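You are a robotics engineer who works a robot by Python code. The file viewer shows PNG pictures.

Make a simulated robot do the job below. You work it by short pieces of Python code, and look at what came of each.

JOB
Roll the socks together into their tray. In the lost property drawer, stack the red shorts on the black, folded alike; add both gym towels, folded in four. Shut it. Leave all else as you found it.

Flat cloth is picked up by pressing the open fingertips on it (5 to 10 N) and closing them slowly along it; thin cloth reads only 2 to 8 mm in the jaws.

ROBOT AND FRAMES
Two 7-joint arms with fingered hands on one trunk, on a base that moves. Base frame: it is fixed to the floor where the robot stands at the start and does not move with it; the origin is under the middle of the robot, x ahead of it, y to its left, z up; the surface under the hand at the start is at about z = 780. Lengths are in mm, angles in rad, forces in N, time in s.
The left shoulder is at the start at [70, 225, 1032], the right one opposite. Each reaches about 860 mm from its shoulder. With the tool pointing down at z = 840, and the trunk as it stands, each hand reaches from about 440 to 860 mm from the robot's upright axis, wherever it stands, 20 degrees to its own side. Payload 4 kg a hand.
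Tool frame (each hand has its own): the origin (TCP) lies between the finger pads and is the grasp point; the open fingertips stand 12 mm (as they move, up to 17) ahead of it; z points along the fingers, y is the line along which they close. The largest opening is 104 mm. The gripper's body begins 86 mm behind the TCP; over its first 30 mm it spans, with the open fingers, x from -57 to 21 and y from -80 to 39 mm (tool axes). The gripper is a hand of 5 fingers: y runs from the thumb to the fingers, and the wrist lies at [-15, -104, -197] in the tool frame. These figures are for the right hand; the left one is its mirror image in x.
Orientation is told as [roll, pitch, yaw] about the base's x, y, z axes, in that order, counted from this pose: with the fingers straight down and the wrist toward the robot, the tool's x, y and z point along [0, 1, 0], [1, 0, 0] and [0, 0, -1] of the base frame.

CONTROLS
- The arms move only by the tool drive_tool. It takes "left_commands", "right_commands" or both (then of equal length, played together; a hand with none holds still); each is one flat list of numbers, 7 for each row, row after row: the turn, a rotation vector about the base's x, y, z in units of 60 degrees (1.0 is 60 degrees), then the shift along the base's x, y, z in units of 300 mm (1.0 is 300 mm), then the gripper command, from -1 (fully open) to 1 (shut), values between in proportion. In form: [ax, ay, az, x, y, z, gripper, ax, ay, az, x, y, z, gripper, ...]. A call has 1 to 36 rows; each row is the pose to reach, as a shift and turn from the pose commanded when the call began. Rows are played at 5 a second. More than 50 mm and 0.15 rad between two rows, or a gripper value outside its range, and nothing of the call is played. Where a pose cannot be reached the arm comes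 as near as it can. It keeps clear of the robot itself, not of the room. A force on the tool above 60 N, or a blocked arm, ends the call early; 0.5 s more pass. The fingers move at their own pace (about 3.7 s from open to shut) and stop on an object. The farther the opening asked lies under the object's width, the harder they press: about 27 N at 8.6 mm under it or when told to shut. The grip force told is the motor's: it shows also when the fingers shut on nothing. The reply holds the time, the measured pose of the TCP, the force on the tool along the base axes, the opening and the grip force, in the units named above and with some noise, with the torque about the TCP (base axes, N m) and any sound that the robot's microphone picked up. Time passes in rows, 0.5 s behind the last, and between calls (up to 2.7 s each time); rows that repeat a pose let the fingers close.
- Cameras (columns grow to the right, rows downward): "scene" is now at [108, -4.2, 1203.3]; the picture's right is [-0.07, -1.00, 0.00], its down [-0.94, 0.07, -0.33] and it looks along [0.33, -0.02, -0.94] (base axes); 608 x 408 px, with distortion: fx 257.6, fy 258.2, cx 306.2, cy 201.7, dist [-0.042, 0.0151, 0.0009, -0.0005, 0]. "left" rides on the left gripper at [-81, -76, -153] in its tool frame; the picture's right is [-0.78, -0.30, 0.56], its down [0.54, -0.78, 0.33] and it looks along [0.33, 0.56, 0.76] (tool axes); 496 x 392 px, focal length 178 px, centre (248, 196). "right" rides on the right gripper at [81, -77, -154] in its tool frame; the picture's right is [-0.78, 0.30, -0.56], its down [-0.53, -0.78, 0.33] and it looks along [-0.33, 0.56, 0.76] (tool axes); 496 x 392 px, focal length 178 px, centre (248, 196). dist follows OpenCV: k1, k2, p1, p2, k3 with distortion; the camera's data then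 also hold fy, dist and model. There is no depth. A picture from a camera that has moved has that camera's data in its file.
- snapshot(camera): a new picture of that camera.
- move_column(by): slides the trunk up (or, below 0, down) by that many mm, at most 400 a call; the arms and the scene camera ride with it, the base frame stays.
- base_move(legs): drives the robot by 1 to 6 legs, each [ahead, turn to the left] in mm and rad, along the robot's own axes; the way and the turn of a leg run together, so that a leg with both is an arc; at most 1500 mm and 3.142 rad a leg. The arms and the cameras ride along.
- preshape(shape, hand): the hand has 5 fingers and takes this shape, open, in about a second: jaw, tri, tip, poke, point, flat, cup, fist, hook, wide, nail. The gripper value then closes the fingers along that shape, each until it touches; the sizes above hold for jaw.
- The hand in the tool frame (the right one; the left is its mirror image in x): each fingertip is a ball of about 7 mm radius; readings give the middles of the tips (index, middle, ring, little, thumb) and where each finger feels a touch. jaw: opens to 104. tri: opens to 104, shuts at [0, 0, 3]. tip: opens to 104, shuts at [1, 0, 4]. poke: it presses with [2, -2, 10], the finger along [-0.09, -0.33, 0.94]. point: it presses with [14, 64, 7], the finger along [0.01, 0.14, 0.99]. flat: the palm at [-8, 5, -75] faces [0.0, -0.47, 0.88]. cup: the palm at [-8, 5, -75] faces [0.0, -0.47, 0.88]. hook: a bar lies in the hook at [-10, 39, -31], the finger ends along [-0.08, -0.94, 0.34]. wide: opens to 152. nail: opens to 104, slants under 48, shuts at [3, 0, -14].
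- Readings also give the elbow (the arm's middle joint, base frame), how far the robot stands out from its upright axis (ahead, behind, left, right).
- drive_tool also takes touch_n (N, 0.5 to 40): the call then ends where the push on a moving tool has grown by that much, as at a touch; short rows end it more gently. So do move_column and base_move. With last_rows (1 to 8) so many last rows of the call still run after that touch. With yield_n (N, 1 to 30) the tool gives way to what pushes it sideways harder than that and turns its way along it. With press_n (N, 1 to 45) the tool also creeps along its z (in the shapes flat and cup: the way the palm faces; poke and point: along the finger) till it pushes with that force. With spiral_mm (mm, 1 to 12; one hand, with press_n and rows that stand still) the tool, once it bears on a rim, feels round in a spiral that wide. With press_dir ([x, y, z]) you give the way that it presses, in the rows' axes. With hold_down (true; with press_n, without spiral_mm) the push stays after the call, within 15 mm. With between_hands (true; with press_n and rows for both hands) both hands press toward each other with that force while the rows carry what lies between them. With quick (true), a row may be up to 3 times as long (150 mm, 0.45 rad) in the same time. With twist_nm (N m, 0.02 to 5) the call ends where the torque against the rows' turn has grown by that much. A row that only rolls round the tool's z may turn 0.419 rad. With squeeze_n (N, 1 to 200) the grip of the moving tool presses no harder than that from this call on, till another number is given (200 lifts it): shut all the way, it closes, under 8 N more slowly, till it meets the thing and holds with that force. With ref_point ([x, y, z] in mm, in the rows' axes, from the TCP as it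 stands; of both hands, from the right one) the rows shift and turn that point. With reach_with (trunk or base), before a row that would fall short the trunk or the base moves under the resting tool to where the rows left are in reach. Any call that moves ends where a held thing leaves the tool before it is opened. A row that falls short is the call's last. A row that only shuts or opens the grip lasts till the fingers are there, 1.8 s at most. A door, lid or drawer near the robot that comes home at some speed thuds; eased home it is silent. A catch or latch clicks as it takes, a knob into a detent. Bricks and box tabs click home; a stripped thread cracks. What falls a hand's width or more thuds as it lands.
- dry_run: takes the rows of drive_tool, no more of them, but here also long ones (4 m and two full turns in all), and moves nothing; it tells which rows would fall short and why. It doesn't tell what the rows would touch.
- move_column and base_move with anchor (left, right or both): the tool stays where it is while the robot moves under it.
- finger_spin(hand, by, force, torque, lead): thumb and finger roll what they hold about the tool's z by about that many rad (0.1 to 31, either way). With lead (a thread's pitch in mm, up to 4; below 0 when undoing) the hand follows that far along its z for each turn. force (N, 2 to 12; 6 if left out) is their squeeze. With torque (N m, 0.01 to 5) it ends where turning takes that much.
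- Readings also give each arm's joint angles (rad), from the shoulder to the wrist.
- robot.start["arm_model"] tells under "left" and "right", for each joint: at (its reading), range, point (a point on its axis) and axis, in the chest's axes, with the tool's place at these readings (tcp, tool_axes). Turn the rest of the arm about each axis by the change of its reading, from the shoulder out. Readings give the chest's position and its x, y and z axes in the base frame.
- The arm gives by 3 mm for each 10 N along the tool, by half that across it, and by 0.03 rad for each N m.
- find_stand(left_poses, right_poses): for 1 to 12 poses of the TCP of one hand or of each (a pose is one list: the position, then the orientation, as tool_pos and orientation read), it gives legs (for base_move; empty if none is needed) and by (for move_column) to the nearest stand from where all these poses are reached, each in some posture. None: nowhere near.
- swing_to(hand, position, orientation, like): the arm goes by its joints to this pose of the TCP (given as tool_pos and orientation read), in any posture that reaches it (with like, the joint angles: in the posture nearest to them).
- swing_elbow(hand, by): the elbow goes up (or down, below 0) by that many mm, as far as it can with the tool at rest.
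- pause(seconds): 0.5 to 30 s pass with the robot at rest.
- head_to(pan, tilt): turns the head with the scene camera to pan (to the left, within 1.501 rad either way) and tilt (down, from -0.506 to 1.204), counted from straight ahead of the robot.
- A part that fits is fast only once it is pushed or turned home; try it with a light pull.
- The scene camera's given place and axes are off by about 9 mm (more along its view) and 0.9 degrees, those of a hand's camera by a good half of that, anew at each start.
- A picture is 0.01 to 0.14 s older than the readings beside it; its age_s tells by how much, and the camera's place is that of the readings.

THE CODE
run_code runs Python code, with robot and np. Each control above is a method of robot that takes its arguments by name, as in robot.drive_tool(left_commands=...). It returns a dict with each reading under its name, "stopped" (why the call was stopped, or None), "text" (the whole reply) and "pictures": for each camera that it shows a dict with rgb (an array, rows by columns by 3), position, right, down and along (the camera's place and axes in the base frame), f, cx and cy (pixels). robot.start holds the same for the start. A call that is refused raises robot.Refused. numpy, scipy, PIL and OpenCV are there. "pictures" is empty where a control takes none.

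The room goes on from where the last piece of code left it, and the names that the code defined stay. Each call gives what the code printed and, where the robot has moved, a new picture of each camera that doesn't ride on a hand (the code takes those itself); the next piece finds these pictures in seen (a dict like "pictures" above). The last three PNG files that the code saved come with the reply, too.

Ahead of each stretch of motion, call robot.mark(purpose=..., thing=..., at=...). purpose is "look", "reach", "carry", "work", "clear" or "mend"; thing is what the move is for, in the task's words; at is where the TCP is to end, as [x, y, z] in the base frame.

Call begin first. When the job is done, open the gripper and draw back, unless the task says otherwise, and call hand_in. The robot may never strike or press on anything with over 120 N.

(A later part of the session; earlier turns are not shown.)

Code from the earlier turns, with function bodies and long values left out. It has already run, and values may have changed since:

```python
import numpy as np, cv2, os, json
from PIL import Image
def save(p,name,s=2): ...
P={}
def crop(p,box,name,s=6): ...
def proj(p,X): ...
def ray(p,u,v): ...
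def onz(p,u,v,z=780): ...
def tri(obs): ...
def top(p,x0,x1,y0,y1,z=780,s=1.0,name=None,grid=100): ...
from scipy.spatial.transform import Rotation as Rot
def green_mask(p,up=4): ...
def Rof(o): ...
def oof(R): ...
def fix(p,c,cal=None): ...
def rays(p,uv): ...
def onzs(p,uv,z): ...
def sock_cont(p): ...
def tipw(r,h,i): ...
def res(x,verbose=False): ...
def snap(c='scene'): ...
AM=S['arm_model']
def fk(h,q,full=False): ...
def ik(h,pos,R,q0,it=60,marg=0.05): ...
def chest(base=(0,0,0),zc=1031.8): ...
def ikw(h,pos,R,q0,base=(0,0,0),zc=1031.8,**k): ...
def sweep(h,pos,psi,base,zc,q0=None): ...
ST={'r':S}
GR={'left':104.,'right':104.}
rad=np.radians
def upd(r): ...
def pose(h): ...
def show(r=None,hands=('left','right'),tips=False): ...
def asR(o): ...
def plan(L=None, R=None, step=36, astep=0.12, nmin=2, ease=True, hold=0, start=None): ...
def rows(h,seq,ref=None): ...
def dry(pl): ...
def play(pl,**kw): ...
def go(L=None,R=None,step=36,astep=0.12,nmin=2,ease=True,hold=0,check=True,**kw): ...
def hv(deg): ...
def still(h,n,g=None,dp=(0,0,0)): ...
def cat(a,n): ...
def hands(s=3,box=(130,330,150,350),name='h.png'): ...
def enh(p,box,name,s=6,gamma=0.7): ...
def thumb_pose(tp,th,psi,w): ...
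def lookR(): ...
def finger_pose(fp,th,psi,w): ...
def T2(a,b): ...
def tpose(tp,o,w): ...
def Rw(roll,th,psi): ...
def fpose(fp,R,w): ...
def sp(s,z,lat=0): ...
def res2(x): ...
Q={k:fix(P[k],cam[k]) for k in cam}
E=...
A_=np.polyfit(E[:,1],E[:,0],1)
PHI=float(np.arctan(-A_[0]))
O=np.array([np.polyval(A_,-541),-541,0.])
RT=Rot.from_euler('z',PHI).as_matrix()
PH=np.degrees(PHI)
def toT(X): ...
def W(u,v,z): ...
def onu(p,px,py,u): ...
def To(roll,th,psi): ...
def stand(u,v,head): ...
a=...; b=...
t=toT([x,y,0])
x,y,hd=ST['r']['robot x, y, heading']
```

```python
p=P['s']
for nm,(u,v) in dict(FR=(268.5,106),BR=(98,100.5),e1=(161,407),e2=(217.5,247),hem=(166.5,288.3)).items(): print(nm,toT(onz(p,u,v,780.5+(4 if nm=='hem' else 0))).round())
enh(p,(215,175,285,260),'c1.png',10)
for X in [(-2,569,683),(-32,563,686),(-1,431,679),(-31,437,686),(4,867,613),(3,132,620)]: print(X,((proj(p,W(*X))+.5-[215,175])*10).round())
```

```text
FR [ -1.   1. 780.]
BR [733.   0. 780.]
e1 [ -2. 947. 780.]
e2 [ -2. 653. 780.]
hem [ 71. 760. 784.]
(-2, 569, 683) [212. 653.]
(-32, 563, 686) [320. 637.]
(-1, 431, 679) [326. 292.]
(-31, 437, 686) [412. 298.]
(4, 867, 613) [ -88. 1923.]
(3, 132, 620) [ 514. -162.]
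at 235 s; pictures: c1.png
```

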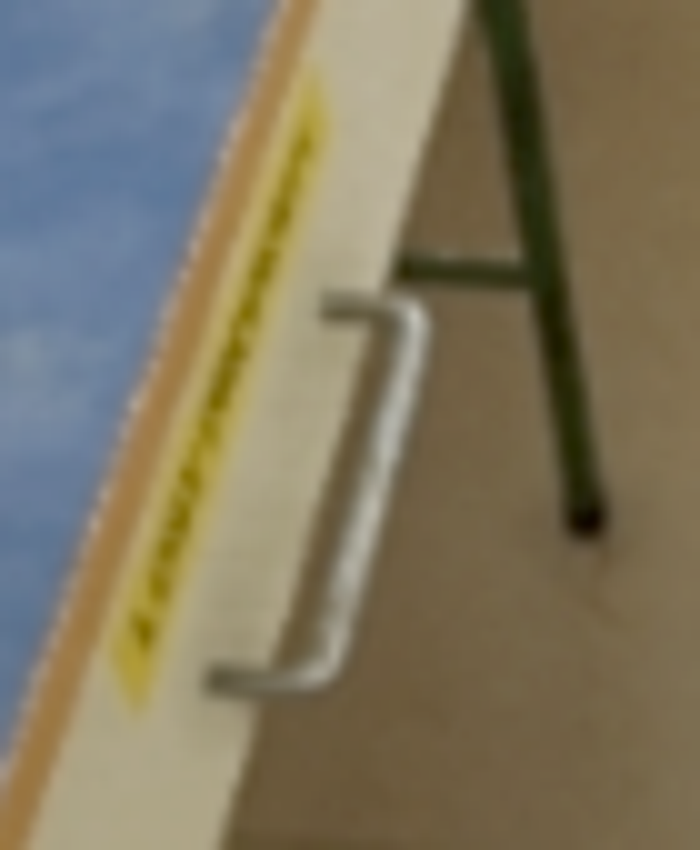

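```python
old=dict(footL=[b_ for b_ in [(Q['scene'],130+688/4-.5,130+360/4-.5),(Q['s1'],307.5,389)]],footR=[(Q['scene'],130+932/4-.5,130+273/4-.5),(Q['s1'],376.5,364.5)],cornL=[(Q['scene'],130+722/4-.5,130+407/4-.5)],cornR=[(Q['scene'],130+948/4-.5,130+323/4-.5),(Q['s1'],382,381)])
for nm,(x,y) in dict(footL=(208,680),footR=(322,305),cornL=(328,675),cornR=(417,312)).items():
    X,e=tri(old[nm]+[(p,215+x/10-.5,175+y/10-.5)]); print(nm,toT(X).round(),np.abs(e).max())
r=upd(robot.move_column(by=-150,anchor='left')); show()
pl=plan(R=[(W(-250,525,720),To(0,-54,0),None),(W(-150,515,680),To(0,-60,0),None),(W(-80,512,674),To(0,-60,0),32)],step=30,hold=1); print(dry(pl))
if dry(pl)[0]:
    r=play(pl); show(tips=True); P['s']=snap(); P['r']=snap('right'); save(P['r'],'h.png',2)
```

```text
footL [  1. 569. 668.] 1.0
footR [  1. 429. 671.] 0.8
cornL [-27. 559. 660.] 0.5
cornR [-29. 433. 675.] 0.4
t 237.8 stopped: None | base [-123.5, 443.8, -1.311] chest z 952.1
  left [386.3, 137.1, 909.1] [ 1.000e-01 -5.100e+00 -1.413e+02] F [-0.5, -0.1, 0.9] w 48.1 gf 0.0 elb [443.0, 466.0, 940.0]
  right [-108.6, -102.0, 785.6] [ -0.3 -38.   10.1] F [0.5, -0.9, 3.8] w 33.9 gf 0.0 elb [-503.0, 80.0, 812.0]
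(True, 14, ['every row is in reach'])
t 240.9 stopped: None | base [-123.5, 443.8, -1.311] chest z 952.6
  left [386.2, 137.0, 908.5] [ 1.000e-01 -5.100e+00 -1.413e+02] F [-0.4, -0.7, 0.8] w 48.1 gf 0.0 elb [443.0, 467.0, 941.0]
    tips [[-6.2, 31.9, 4.4], [11.0, 32.6, 3.9], [26.7, 31.9, 0.4], [43.8, 35.1, -12.0], [0.5, -32.4, 3.4]] q [1.04, 1.44, -0.522, 1.646, 2.136, -1.628, -0.817]
  right [204.8, -73.5, 673.7] [  0.1 -60.   16.7] F [0.1, -0.1, 2.9] w 33.3 gf 0.1 elb [-206.0, 69.0, 766.0]
    tips [[6.1, 24.3, 3.5], [-10.7, 23.9, 4.1], [-26.8, 23.8, -0.6], [-43.0, 26.1, -11.3], [-0.2, -24.3, 2.4]] q [0.925, -0.093, -0.878, 0.552, 2.454, -1.129, -1.878]
  * right joints allow a turn about the tool's z of [1.396, -0.175]
at 241 s; pictures: scene, h.png
```

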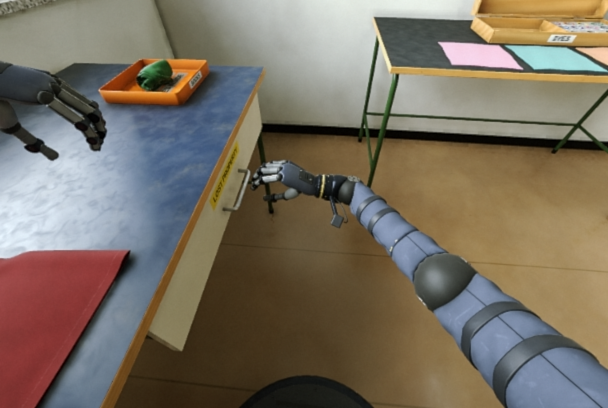

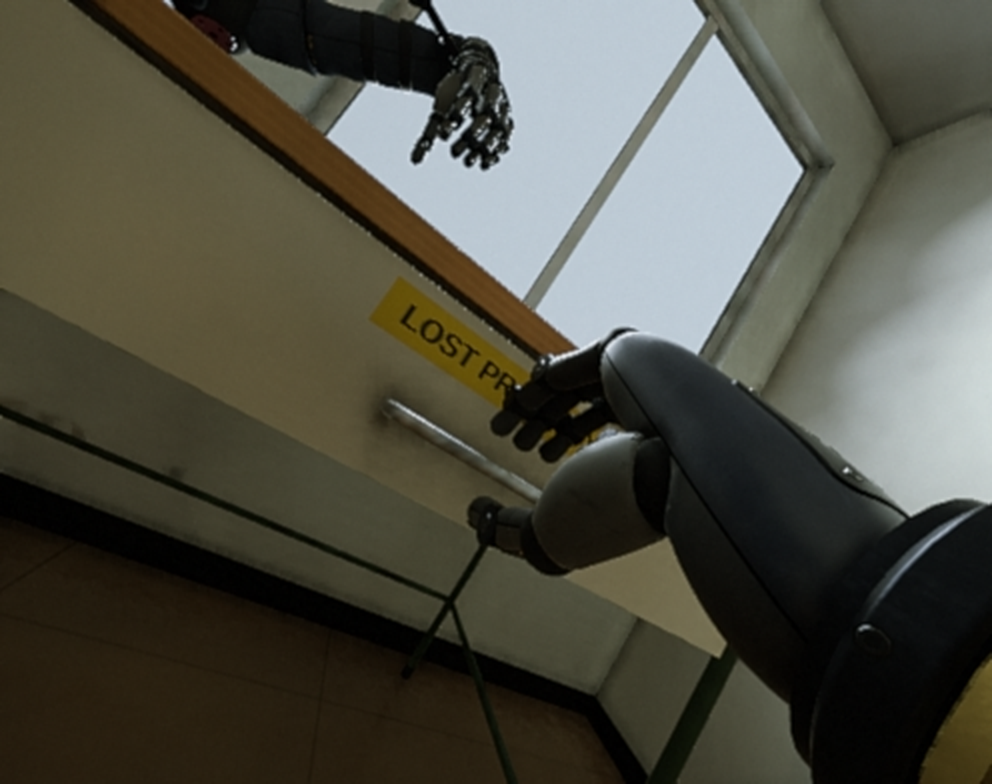

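```python
for (x,y) in [(392,406),(460,449),(530,492)]: print(onu(P['r'],x/2-.25,y/2-.25,-29).round(1))
print(onu(P['r'],385/2,412/2,1).round(1))
X,e=tri([(P['r'],195.7,202.8),(P['s'],235.5,209)]); print(toT(X).round(),e)
```

```text
[-29.  569.  670.5]
[-29.  518.3 669.4]
[-29.  457.4 668.8]
[  1.  566.4 661.9]
[-30. 569. 670.] [array([-0.1,  0. ]), array([ 0., -0.])]
at 241 s; pictures: none, as the robot has not moved
```

```python
r=go(R=[(W(-45,506,669),None,30),(W(-27,505,667.5),None,28)],step=16)
r=play({'right':cat(still('right',4,0),3)},squeeze_n=25); show(hands=['right'],tips=True)
robot.mark(purpose="work", thing="pull the lost property drawer open", at=[float(x) for x in W(-287,505,667.5)])
r=go(R=[(W(-287,505,667.5),None,None)],step=20,hold=1,yield_n=10); show(hands=['right']); print(toT(pose('right')[0]))
P['s']=snap(); save(P['s'],'s.png',2)
```

```text
Traceback (most recent call last):
  File "code75", line 2, in <module>
    r=go(R=[(W(-45,506,669),None,30),(W(-27,505,667.5),None,28)],step=16)
  File "code9", line 71, in go
    if not ok: raise RuntimeError(str(tx))
               ^^^^^^^^^^^^^^^^^^^^^^^^^^^
RuntimeError: ['right hand would fall short: row 4, 5 (row 4: joint 4 at its end (1 is at the shoulder); short by 13.0 mm and 0.0 rad; the last pose is in reach with the trunk moved by -50.0 mm; with reach_with the robot looks for a place from which the rows are in reach)']
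at 241 s; pictures: scene
```

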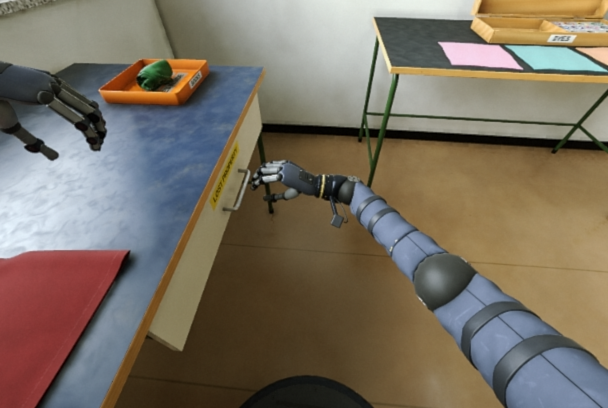

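```python
r=go(R=[(W(-48,532,669),None,30),(W(-27,535,667.5),None,28)],step=16)
r=play({'right':cat(still('right',4,0),3)},squeeze_n=25); show(hands=['right'],tips=True)
robot.mark(purpose="work", thing="pull the lost property drawer open", at=[float(x) for x in W(-287,535,667.5)])
r=go(R=[(W(-287,535,667.5),None,None)],step=20,hold=1,yield_n=10); show(hands=['right']); print(toT(pose('right')[0]))
P['s']=snap(); save(P['s'],'s.png',2)
```

```text
t 244.7 stopped: None | base [-123.5, 443.8, -1.311] chest z 952.2
  right [248.3, -36.6, 665.2] [  0.  -59.9  16.7] F [-1.1, -0.6, 2.9] w 9.3 gf 24.8 elb [-187.0, 79.0, 766.0]
    tips [[7.2, 8.8, 2.0], [-10.7, 8.6, 2.8], [-28.3, 9.4, 1.3], [-42.2, 10.3, -12.1], [0.9, -10.2, 2.2]] q [0.927, -0.152, -1.045, 0.559, 2.611, -1.018, -1.951]
  * left_mean force [-1.14, -1.18, 0.61]
  * right_mean force [-0.59, -0.32, 2.12]
  * right_touch [[7.4, 3.2, 0.6], [-10.8, 4.4, 1.3], [-28.1, 4.2, 1.0], None, [0.8, -5.9, 0.8]]
  * right joints allow a turn about the tool's z of [1.222, -0.175]
t 246.0 stopped: stopped in row 4 (right hand): the held thing left the tool; the commanded pose is now the measured one | base [-123.5, 443.8, -1.311] chest z 952.2
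  right [214.4, -46.3, 669.3] [  0.  -60.   16.7] F [0.2, 1.4, 2.4] w 0.0 gf 10.9 elb [-224.0, 71.0, 753.0]
  * right joints allow a turn about the tool's z of [1.222, -0.349]
  * stopped in row 4 (right hand) the held thing left the tool; the commanded pose is now the measured one
[-63.09246369 535.08970305 669.3       ]
at 246 s; pictures: scene, s.png
```

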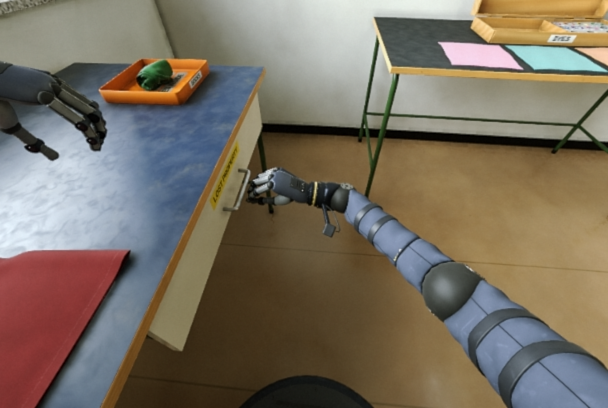

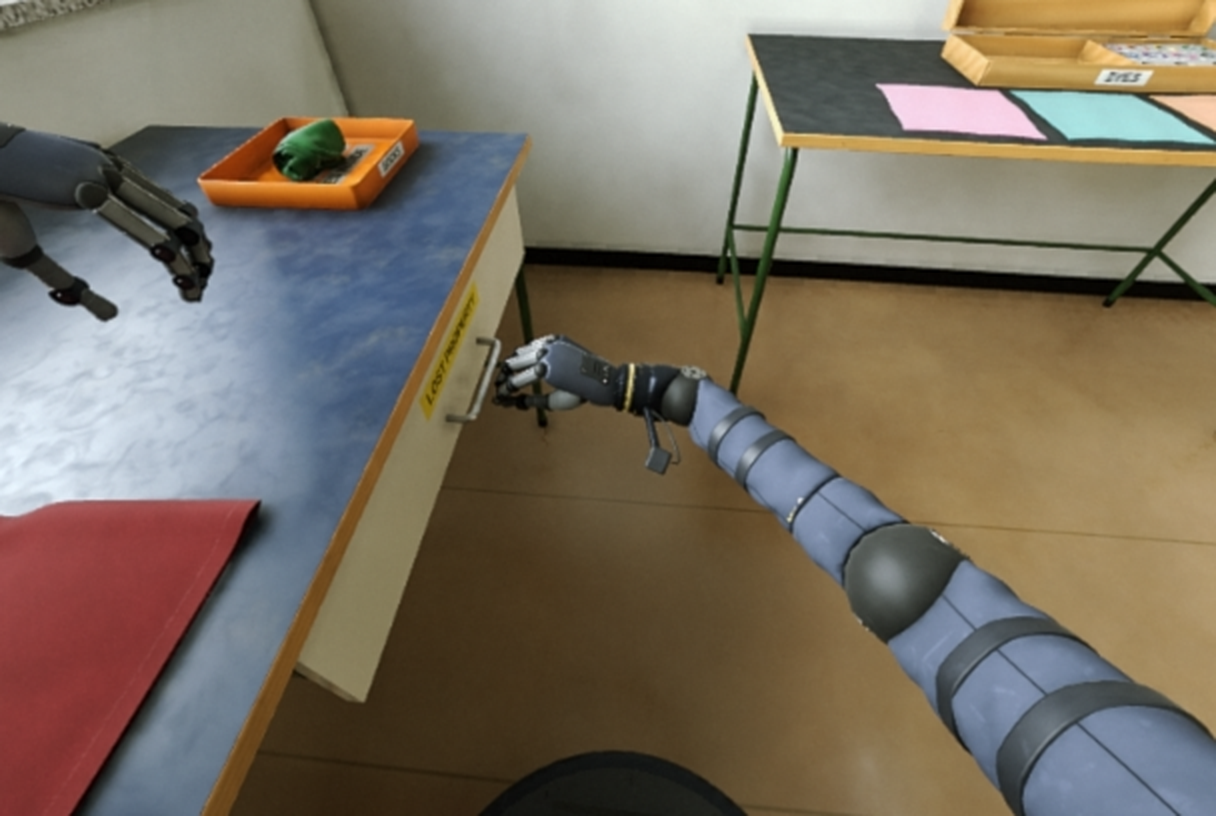

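```python
robot.mark(purpose="mend", thing="lost property drawer's handle", at=[float(x) for x in W(-20,525,615)])
r=upd(robot.preshape(shape='hook',hand='right')); GR['right']=104; show(hands=['right'],tips=True)
P['s']=snap(); P['r']=snap('right'); enh(P['s'],(215,150,335,240),'c1.png',7); enh(P['r'],(150,100,400,330),'c2.png',3,0.5)
R=To(0,-58,0); print((RT.T@R@np.array(ST['r']['right_fingertips']).T).T.round(), (RT.T@R@[-10,39,-31]).round())
```

```text
t 247.6 stopped: None | base [-123.5, 443.8, -1.311] chest z 952.2
  right [214.3, -46.3, 669.2] [  0.  -60.   16.7] F [0.2, 0.8, 2.2] w 40.0 gf 0.0 elb [-224.0, 71.0, 753.0]
    tips [[8.5, 33.7, -16.4], [-10.8, 40.6, -6.6], [-27.9, 34.7, -13.2], [-48.1, 26.6, -26.9], [49.7, 49.8, -41.6]] q [0.888, -0.037, -1.021, 0.719, 2.573, -1.002, -1.888]
[[  4.   8.  37.]
 [ 16. -11.  38.]
 [  7. -28.  36.]
 [ -9. -48.  37.]
 [ -9.  50.  64.]] [ -6. -10.  50.]
at 248 s; pictures: scene, c1.png, c2.png
```

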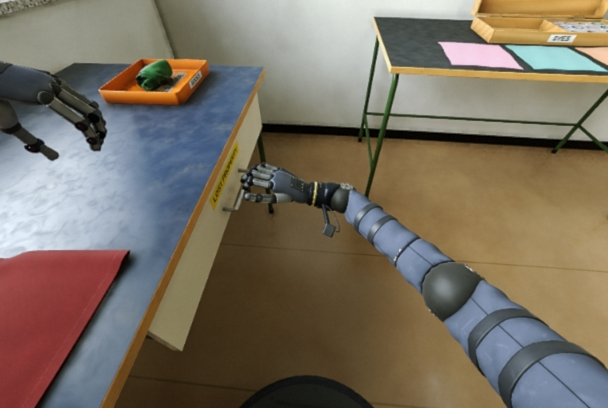

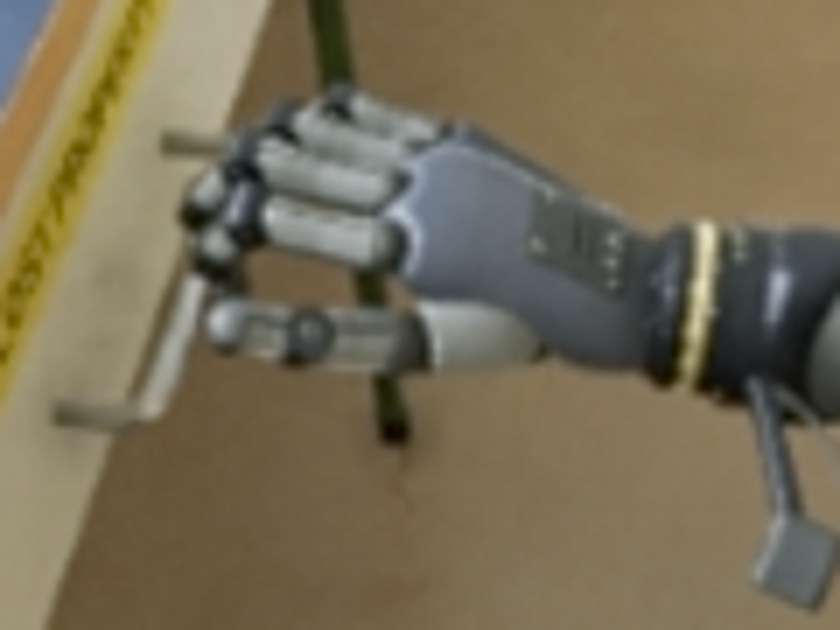

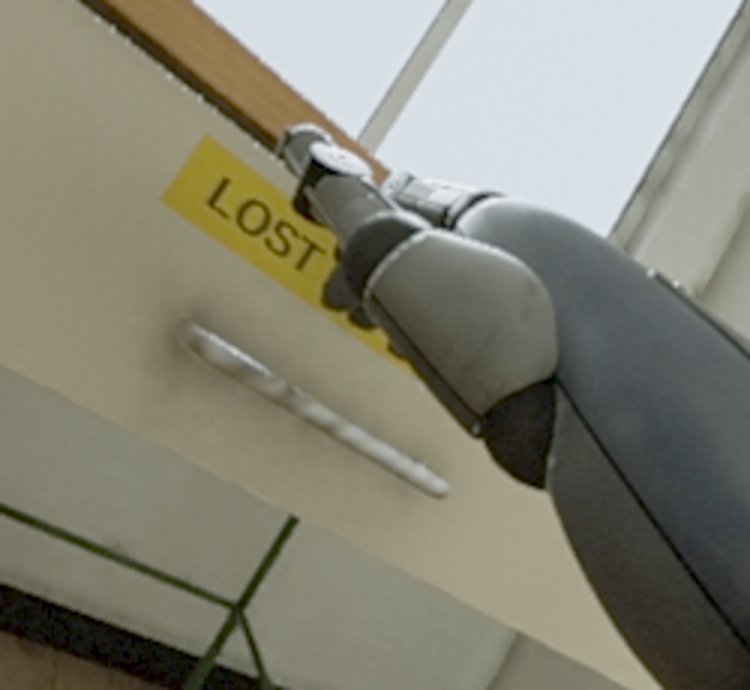

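```python
r=upd(robot.move_column(by=-60,anchor='both')); show()
r=go(R=[(W(-35,538,660),To(0,-64,0),None),(W(-16.5,538,648),To(0,-66,0),None)],step=14); show(hands=['right'])
r=go(R=[(W(-16,538,616),None,None)],step=6,touch_n=14); show(hands=['right'],tips=True); print(toT(pose('right')[0]))
P['s']=snap(); P['r']=snap('right'); c=proj(P['s'],pose('right')[0]).astype(int); enh(P['s'],(c[0]-40,c[1]-55,c[0]+70,c[1]+35),'c1.png',7); enh(P['r'],(150,100,400,330),'c2.png',3,0.5)
```

```text
t 249.1 stopped: None | base [-123.5, 443.8, -1.311] chest z 892.3
  left [385.7, 136.6, 908.7] [ 1.000e-01 -5.100e+00 -1.412e+02] F [-1.3, -0.4, 0.7] w 48.1 gf 0.0 elb [444.0, 420.0, 880.0]
  right [214.6, -46.4, 669.7] [ -0.1 -59.9  16.7] F [1.4, 0.1, 1.7] w 40.0 gf 0.0 elb [-248.0, 53.0, 707.0]
t 250.7 stopped: None | base [-123.5, 443.8, -1.311] chest z 892.0
  right [258.6, -29.1, 647.5] [  0.2 -66.   16.6] F [-0.4, -1.6, 3.8] w 40.0 gf 0.0 elb [-189.0, 78.0, 706.0]
  * right joints allow a turn about the tool's z of [1.222, -0.175]
t 252.7 stopped: stopped in row 7 (right hand): the force on the tool changed by as much as was asked; the commanded pose now lies on the row's line, as far along as the tool got | base [-123.6, 443.8, -1.311] chest z 891.8
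  right [258.1, -33.0, 627.0] [ -1.6 -66.5  17. ] F [-2.2, 2.6, -1.4] w 39.4 gf 0.1 elb [-177.0, 86.0, 704.0]
    tips [[8.7, 32.1, -16.6], [-11.2, 37.7, -9.2], [-28.4, 31.0, -14.3], [-45.8, 18.0, -31.7], [49.4, 49.6, -42.2]] q [0.911, -0.187, -0.991, 0.531, 2.677, -1.052, -2.033]
  * right_touch [[8.5, 32.0, -21.7], None, [-27.3, 31.5, -20.6], [-48.1, 29.2, -28.2], None]
  * right joints allow a turn about the tool's z of [1.222, 0.0]
  * stopped in row 7 (right hand) the force on the tool changed by as much as was asked; the commanded pose now lies on the row's line, as far along as the tool got
[-17.41403593 535.33716439 627.        ]
at 253 s; pictures: scene, c1.png, c2.png
```

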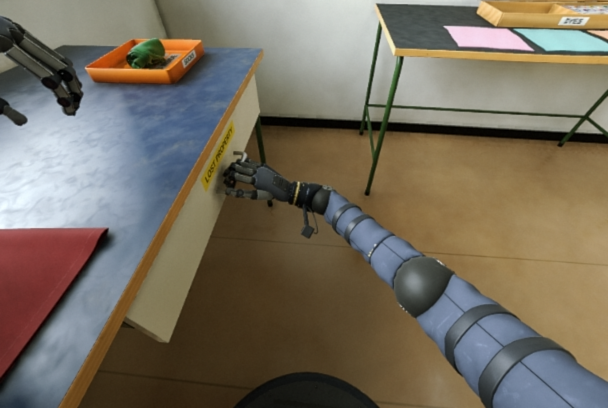

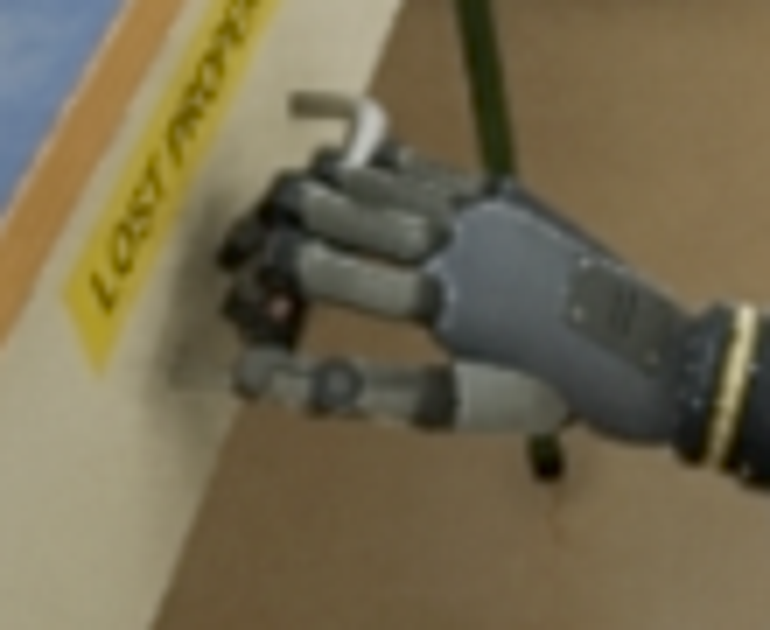

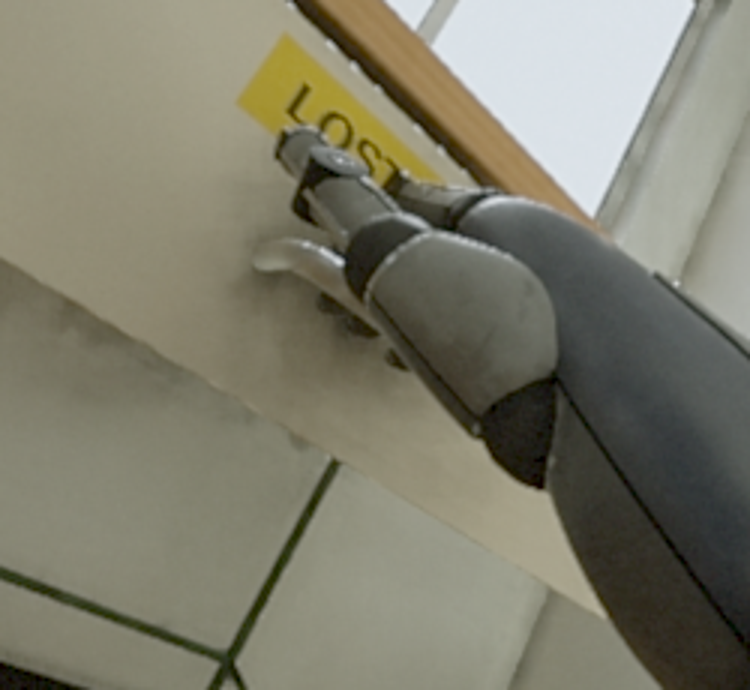

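```python
robot.mark(purpose="work", thing="pull the lost property drawer open", at=[float(x) for x in W(-280,536,620)])
r=go(R=[(W(-17.5,536,620),To(0,-66,0),None),(W(-70,536,619),None,None)],step=7); show(hands=['right'],tips=True); print(toT(pose('right')[0]))
P['s']=snap(); save(P['s'],'s.png',1.5)
```

```text
t 255.4 stopped: None | base [-123.5, 443.8, -1.311] chest z 892.8
  right [213.2, -45.3, 624.3] [  0.5 -65.1  15.4] F [11.4, 1.9, 6.7] w 40.0 gf 0.1 elb [-229.0, 70.0, 693.0]
    tips [[8.4, 33.8, -15.8], [-11.2, 37.7, -9.2], [-28.1, 31.4, -14.4], [-46.8, 21.3, -29.9], [49.4, 49.6, -42.2]] q [0.89, -0.019, -1.077, 0.73, 2.745, -1.009, -1.974]
  * right_touch [[9.4, 35.5, -21.1], None, [-28.5, 35.3, -19.5], [-48.2, 32.0, -28.9], None]
  * right joints allow a turn about the tool's z of [1.396, -0.175]
[-63.95637363 536.39110983 624.3       ]
at 255 s; pictures: scene, s.png
```

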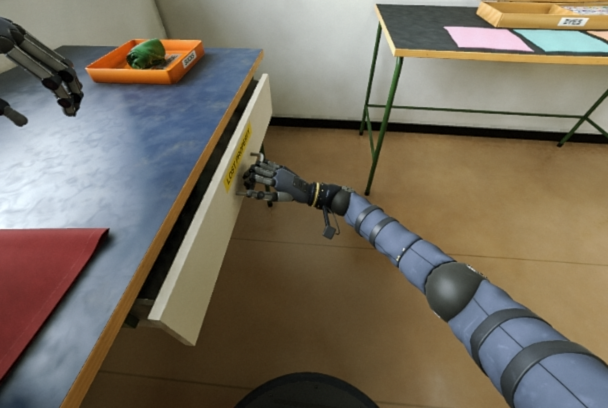

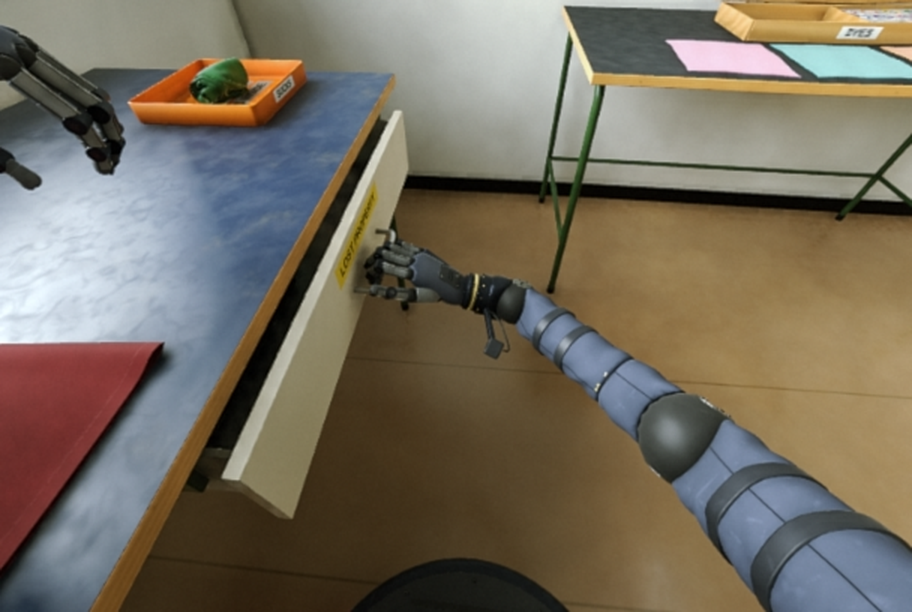

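```python
r=go(R=[(W(-300,536,622),To(0,-66,0),None)],step=20); show(hands=['right']); print(toT(pose('right')[0]))
P['s']=snap(); enh(P['s'],(100,20,500,408),'s.png',3,0.6)
```

```text
t 258.6 stopped: None | base [-123.5, 443.8, -1.311] chest z 892.1
  right [-13.4, -113.7, 623.6] [ -1.2 -66.   16.9] F [10.5, 7.0, 10.3] w 40.0 gf 0.2 elb [-360.0, 84.0, 660.0]
  * right_touch [[7.9, 35.5, -21.0], None, [-28.5, 36.4, -19.9], [-48.5, 32.3, -28.9], None]
  * right joints allow a turn about the tool's z of [2.443, -0.698]
[-300.65358546  535.64954736  623.6       ]
at 259 s; pictures: scene, s.png
```

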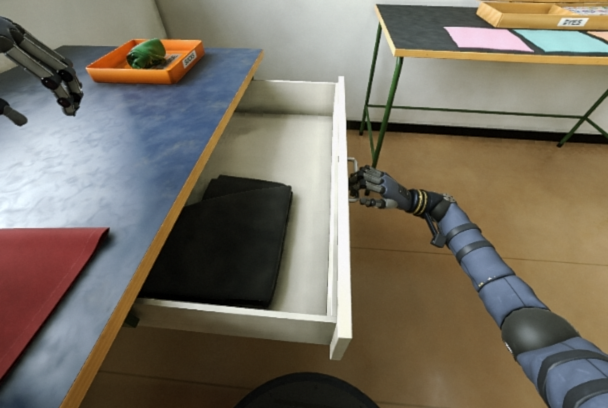

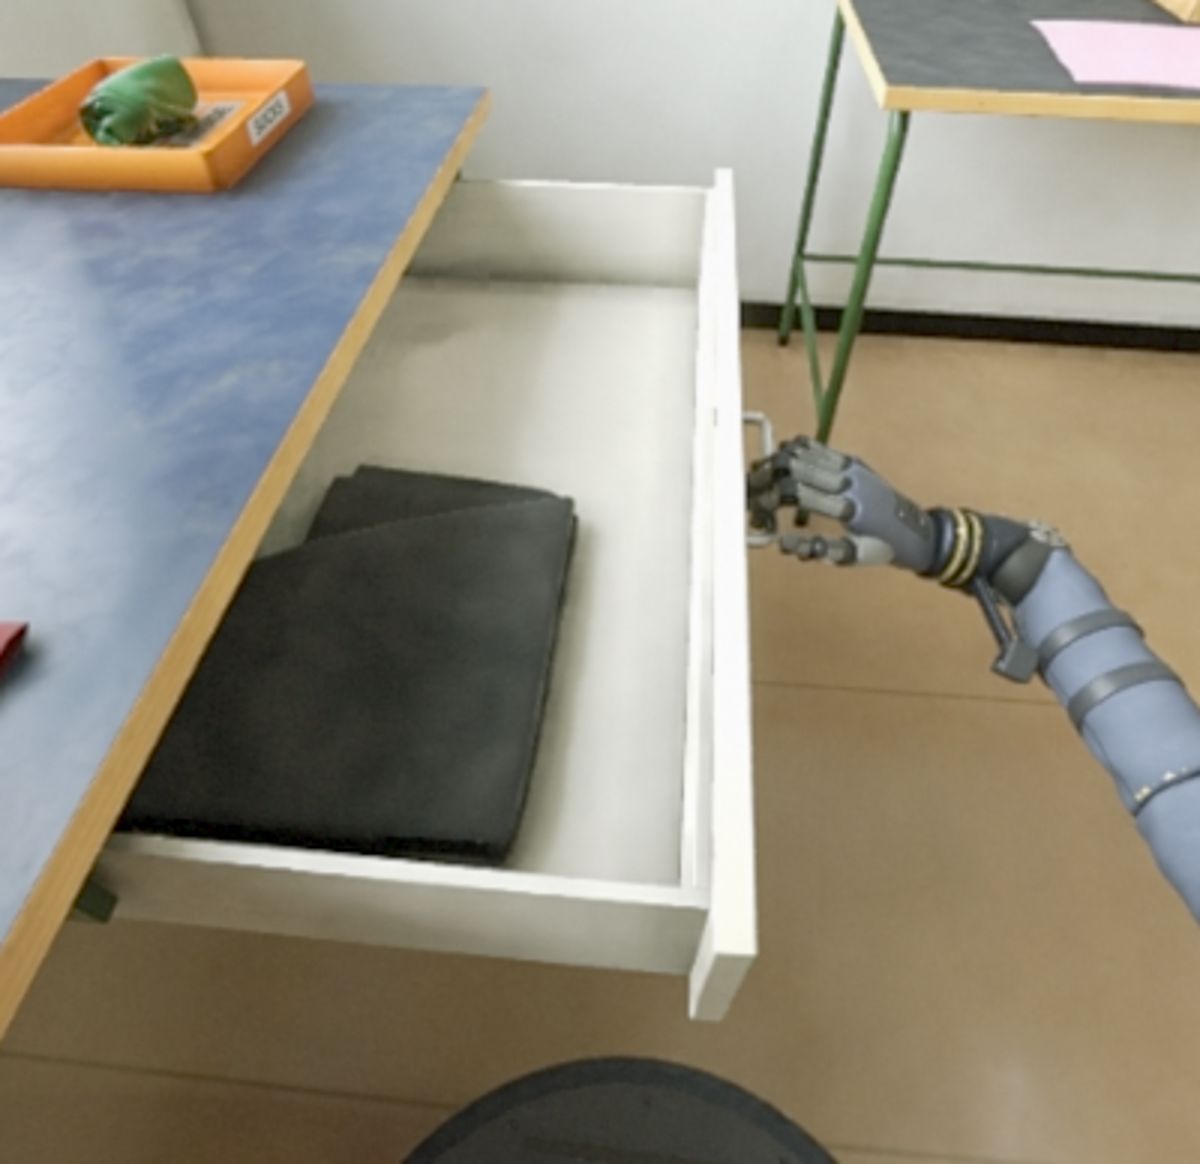

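```python
robot.mark(purpose="work", thing="pull the lost property drawer open", at=[float(x) for x in W(-450,536,624)])
pl=plan(R=[(W(-470,537,624),To(0,-66,0),None)],step=10); print(dry(pl))
r=play(pl,touch_n=12); show(hands=['right']); print(toT(pose('right')[0]))
P['s']=snap(); enh(P['s'],(100,20,500,408),'s.png',3,0.45)
```

```text
(True, 19, ['every row is in reach'])
t 265.9 stopped: None | base [-123.5, 443.8, -1.311] chest z 892.1
  right [-178.6, -164.1, 623.0] [ -2.5 -66.3  18.3] F [7.2, 15.5, 13.8] w 40.0 gf 0.0 elb [-391.0, 51.0, 708.0]
  * right_touch [[8.8, 36.3, -21.4], None, [-29.3, 35.7, -20.0], [-48.1, 32.4, -29.4], None]
  * right joints allow a turn about the tool's z of [4.189, 0.0]
[-473.36749053  534.59740928  623.        ]
at 266 s; pictures: scene, s.png
```

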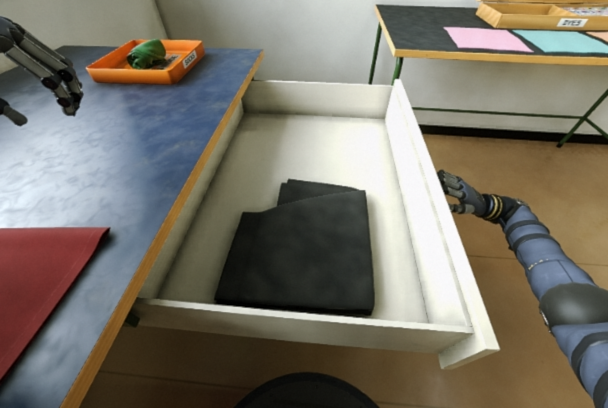

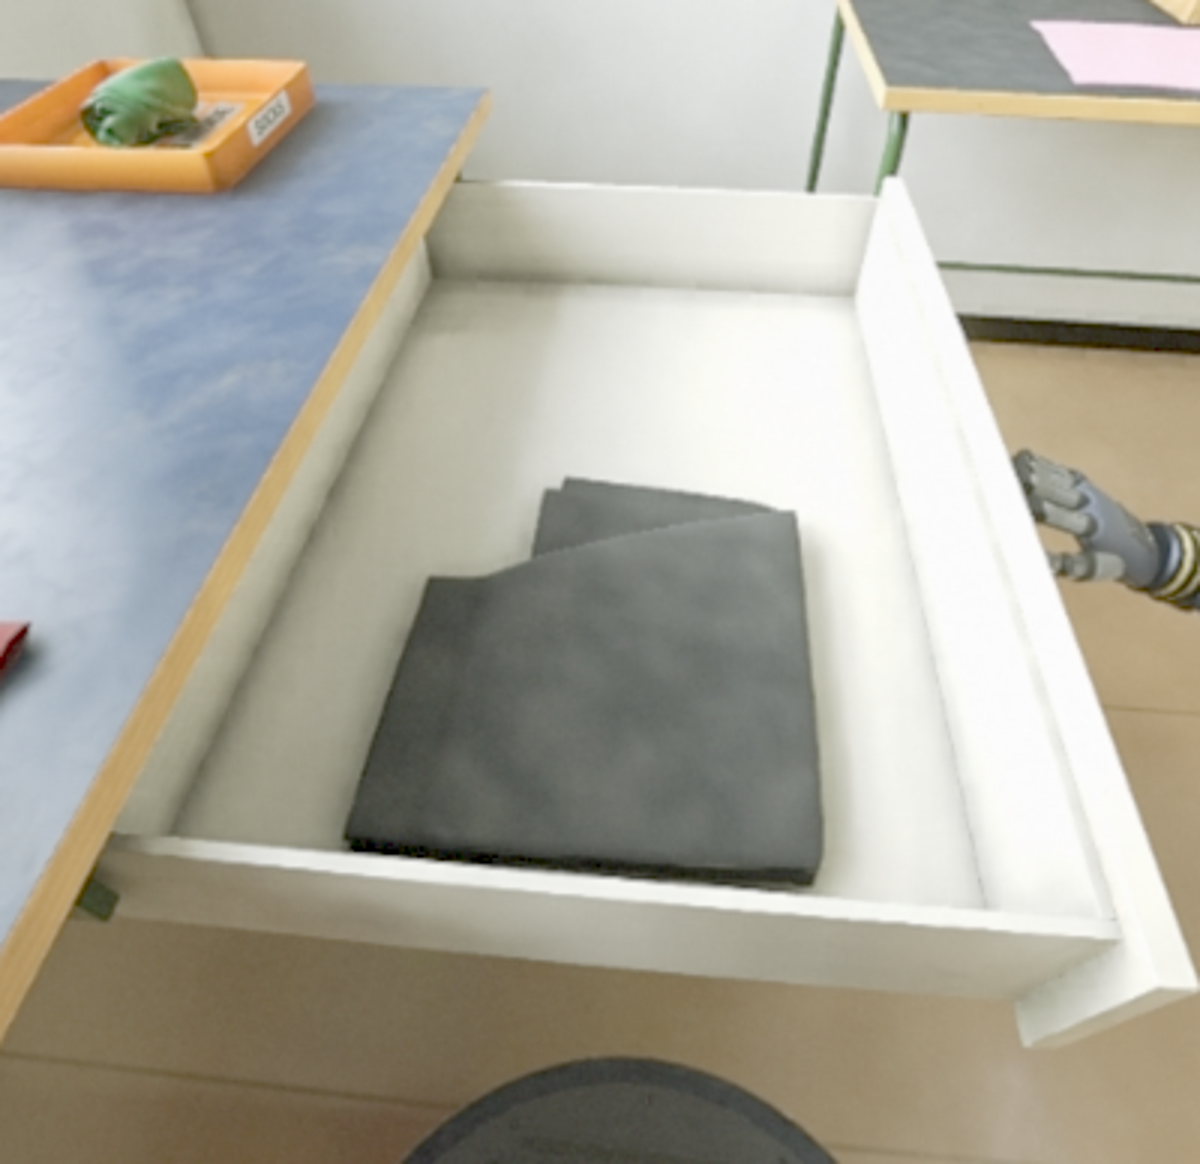

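```python
robot.mark(purpose="clear", thing="lost property drawer's handle", at=[float(x) for x in W(-500,570,690)])
r=go(R=[(W(-472,537,640),To(0,-66,0),None),(W(-474,540,664),None,None),(W(-500,570,700),To(0,-58,0),None)],step=14); show(hands=['right'])
r=upd(robot.move_column(by=230)); r=upd(robot.preshape(shape='jaw',hand='right')); GR['right']=104; show()
P['s']=snap(); P['drawer']=P['s']
def topT(p,u0,u1,v0,v1,z=783,s=1.0,name=None,grid=100,gamma=1.0):
    us=np.arange(u1,u0,-1/s); vs=np.arange(v1,v0,-1/s); U,V=np.meshgrid(us,vs,indexing='ij')
    X=np.stack([U,V,np.full_like(U,z)],-1)@RT.T+O
    uv=proj(p,X).astype(np.float32); im=cv2.remap(p['rgb'],uv[...,0],uv[...,1],cv2.INTER_CUBIC)
    im=(255*(im/255.)**gamma).astype(np.uint8)
    if grid:
        ov=im.copy()
        for x in range(int(np.ceil(u0/grid))*grid,int(u1)+1,grid):
            r_=int((u1-x)*s); cv2.line(ov,(0,r_),(im.shape[1],r_),(255,255,0),1); cv2.putText(im,str(x),(2,r_-2),0,0.45,(255,255,0),1)
        for y in range(int(np.ceil(v0/grid))*grid,int(v1)+1,grid):
            c_=int((v1-y)*s); cv2.line(ov,(c_,0),(c_,im.shape[0]),(255,255,0),1); cv2.putText(im,str(y),(c_+2,12),0,0.45,(255,255,0),1)
        im=cv2.addWeighted(im,0.78,ov,0.22,0)
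    if name: Image.fromarray(im).save(name)
    return im
topT(P['s'],-520,80,100,920,z=648,s=1.5,name='t1.png',grid=50,gamma=0.5);
```

```text
t 268.1 stopped: None | base [-123.5, 443.8, -1.311] chest z 891.9
  right [-217.2, -133.7, 697.0] [  4.1 -58.5  16. ] F [1.3, -0.5, 0.7] w 39.7 gf 0.1 elb [-476.0, 83.0, 717.0]
  * right joints allow a turn about the tool's z of [4.538, -0.524]
t 272.4 stopped: None | base [-123.5, 443.8, -1.311] chest z 1122.2
  left [386.1, 136.3, 1137.6] [ 1.000e-01 -5.000e+00 -1.413e+02] F [-1.2, -1.1, 1.5] w 48.1 gf 0.0 elb [444.0, 420.0, 1109.0]
  right [-216.7, -134.1, 926.1] [  4.2 -58.3  16. ] F [1.3, -0.2, 1.6] w 97.4 gf 0.0 elb [-477.0, 82.0, 950.0]
at 272 s; pictures: scene, t1.png
```

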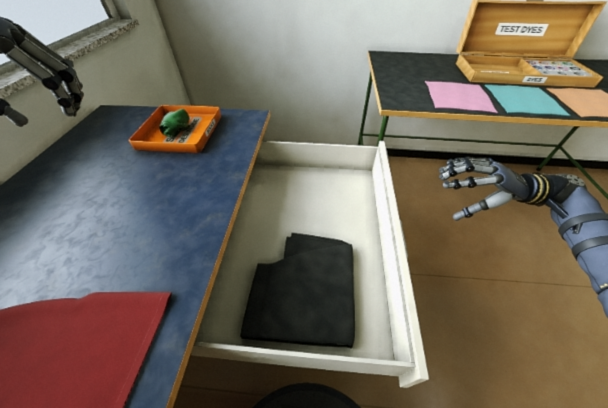

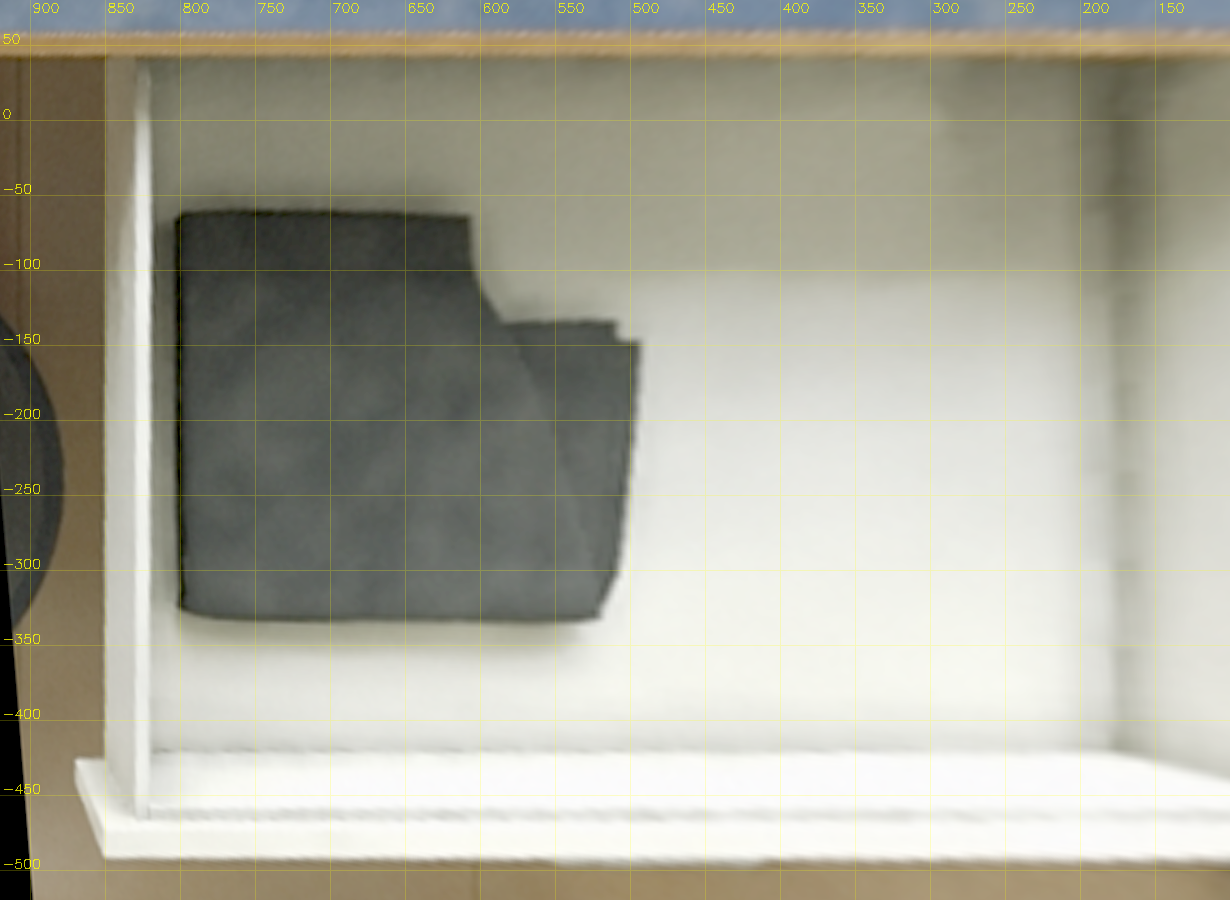

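```python
def segd(a,b,c,d):
    t=np.linspace(0,1,9)[:,None]; A=a+(b-a)*t; B=c+(d-c)*t
    return np.linalg.norm(A[:,None]-B[None],axis=2).min()
def caps(h,q):
    p,R,pts,_=fk(h,q,True); sx=1 if h=='right' else -1
    camp=p+R@np.array([81*sx,-77,-154]); palm=p+R@np.array([-15*sx,0,-75]); mid=p+R@np.array([-15*sx,-50,-130])
    return [(pts[1],pts[3],58),(pts[3],pts[5],48),(pts[5],palm,45),(palm,p,35),(mid,camp,28)]
def clear(ql,qr):
    return min(segd(a,b,c,d)-r1-r2 for a,b,r1 in caps('left',ql) for c,d,r2 in caps('right',qr))
def torso(h,q):
    return min(segd(a,b,np.array([20,y,40.]),np.array([20,y*.5,-260.]))-r1-120 for a,b,r1 in caps(h,q)[1:] for y in (-60,60))
QL0=np.array(AM['left']['at']); QR0=np.array(AM['right']['at'])
def trial(b,zc,LP,RP,ql=None,qr=None,verbose=False):
    ql=QL0 if ql is None else ql; qr=QR0 if qr is None else qr; worst=0; cl=1e9; tl=1e9; ez=1e9
    for (pl_,Rl),(pr_,Rr) in zip(LP,RP):
        ql,e1,a1=ikw('left',pl_,Rl,ql,b,zc,it=40); qr,e2,a2=ikw('right',pr_,Rr,qr,b,zc,it=40)
        worst=max(worst,e1+300*a1,e2+300*a2); c=clear(ql,qr); cl=min(cl,c); tt=min(torso('left',ql),torso('right',qr)); tl=min(tl,tt)
        ez=min(ez,zc+fk('left',ql,True)[2][3,2],zc+fk('right',qr,True)[2][3,2])
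        if verbose: print(round(e1),round(e2),round(c),round(tt),ql.round(1),qr.round(1))
    return round(worst),round(cl),round(tl),round(ez)
fs=np.linspace(0,1,7)
def fold_path(yl0,yl1,tl0,tl1,yr0,yr1,tr0,tr1):
    LP=[(W(535+10*f,905+355*f,795+130*np.sin(np.pi*f)),To(0,tl0+(tl1-tl0)*f,yl0+(yl1-yl0)*f)) for f in fs]
    RP=[(W(100,785+595*f,795+170*np.sin(np.pi*f)),To(0,tr0+(tr1-tr0)*f,yr0+(yr1-yr0)*f)) for f in fs]
    return LP,RP
for u0 in (-247,-210):
  for hd in (-20,-10,0):
    for zc in (1050,1120,1200):
        print(u0,hd,zc,trial(stand(u0,1100,hd),zc,*fold_path(-50,-35,0,-20,80,75,-5,-5)))
```

```text
-247 -20 1050 (163, 22, 63, 881)
-247 -20 1120 (160, 11, 65, 898)
-247 -20 1200 (137, 102, 41, 936)
-247 -10 1050 (85, -24, 73, 963)
-247 -10 1120 (156, -2, 73, 981)
-247 -10 1200 (153, 61, 74, 1006)
-247 0 1050 (155, 22, 83, 951)
-247 0 1120 (139, 36, 83, 962)
-247 0 1200 (157, 24, 82, 990)
-210 -20 1050 (149, 17, 27, 883)
-210 -20 1120 (135, 42, 28, 892)
-210 -20 1200 (140, 51, 28, 931)
-210 -10 1050 (128, -18, 37, 948)
-210 -10 1120 (119, 4, 37, 973)
-210 -10 1200 (98, 37, 37, 990)
-210 0 1050 (76, 33, 47, 950)
-210 0 1120 (87, 68, 47, 954)
-210 0 1200 (109, 69, 45, 976)
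at 272 s; pictures: none, as the robot has not moved
```

```python
print(trial(stand(-230,1100,-5),1100,*fold_path(-50,-35,0,-20,80,75,-5,-5),verbose=True))
def best_or(h,pos,b,zc,q0,yaws,ths):
    out=[]
    for y in yaws:
        row=''
        for t in ths:
            q=q0
            for _ in range(2): q,e,a=ikw(h,pos,To(0,t,y),q,b,zc,it=40)
            row+='%5d'%(e+300*a)
        out.append('%4d '%y+row)
    return '\n'.join(out)
b=stand(-230,1100,-5)
for pos in (W(535,905,795),W(545,1260,795)): print(best_or('left',pos,b,1080,QL0,(-75,-60,-45,-30),(15,0,-15,-30,-40)),'\n')
print(best_or('right',W(100,1380,795),b,1080,QR0,(50,70,90,110),(15,0,-15,-30)))
```

```text
70 0 232 182 [ 1.3 -0.4 -1.2  0.1  1.3 -0.8 -0.5] [ 0.8  1.5 -1.1  2.1  2.1 -0.9 -1.3]
18 0 217 175 [ 1.5 -0.3 -1.1  0.1  1.5 -0.8 -0.6] [ 0.9  1.4 -1.   2.3  1.9 -1.  -0.7]
7 0 155 106 [ 1.5 -0.2 -1.1  0.1  1.5 -0.9 -0.6] [ 1.2  1.  -1.   2.4  1.7 -1.2 -0.1]
25 0 89 71 [ 1.6 -0.1 -1.1  0.1  1.5 -1.  -0.6] [ 1.3  0.6 -1.1  2.3  1.5 -1.2  0.2]
40 0 35 62 [ 1.5  0.  -1.   0.1  1.6 -0.9 -0.8] [ 1.3  0.3 -1.3  2.2  1.2 -1.2  0.4]
48 0 10 68 [ 1.4  0.1 -0.9  0.1  1.6 -0.9 -0.9] [ 1.3  0.  -1.4  1.9  1.  -1.1  0.5]
44 0 -5 121 [ 1.3  0.2 -0.8  0.1  1.8 -0.8 -1.2] [ 1.1 -0.3 -1.6  1.6  0.8 -1.   0.5]
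(87, -5, 62, 966)
 -75   143  117   92   69   78
 -60   142   95   51  169   21
 -45   134   79   23    0    0
 -30   118   61   12    0    0 

 -75    65   52   68   58   66
 -60    46   14    0    0    0
 -45   186    0    0    0    0
 -30    47    0    0    0    0 

  50   134   11    0    0
  70   119    0    0    0
  90   111    0    0    0
 110   121    1    0    0
at 272 s; pictures: none, as the robot has not moved
```

```python
def base_T():
    x,y,hd=ST['r']['robot x, y, heading']; t=toT([x,y,0]); return round(t[0],1),round(t[1],1),round(np.degrees(hd-PHI),1)
def turn_to(head,ahead=0,**kw):
    legs=[[0,float(rad(head-base_T()[2]))]]+([[float(ahead),0]] if ahead else [])
    r=upd(robot.base_move(legs=legs,**kw)); print('base',base_T(),r['stopped']); return r
robot.mark(purpose="reach", thing="red shorts", at=[float(x) for x in W(100,790,795)])
turn_to(-22,18)
upd(robot.head_to(pan=0.38,tilt=0.85)); show()
P['s']=snap(); P['shorts']=P['s']; topT(P['s'],0,750,700,1800,z=785,s=1.3,name='t1.png',grid=50,gamma=0.8);
```

```text
base (np.float64(-228.7), np.float64(1092.5), np.float64(-22.4)) None
t 277.8 stopped: None | base [-103.7, 440.5, -0.101] chest z 1122.2
  left [363.4, 806.2, 1138.5] [  0.1  -5.1 -72.1] F [-0.3, -0.1, 0.2] w 48.1 gf 0.0 elb [120.0, 961.0, 1109.0]
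  right [402.0, 147.3, 926.4] [  4.3 -58.3  85.1] F [0.2, 0.4, 2.4] w 96.0 gf 0.0 elb [107.0, -19.0, 950.0]
at 278 s; pictures: scene, t1.png
```

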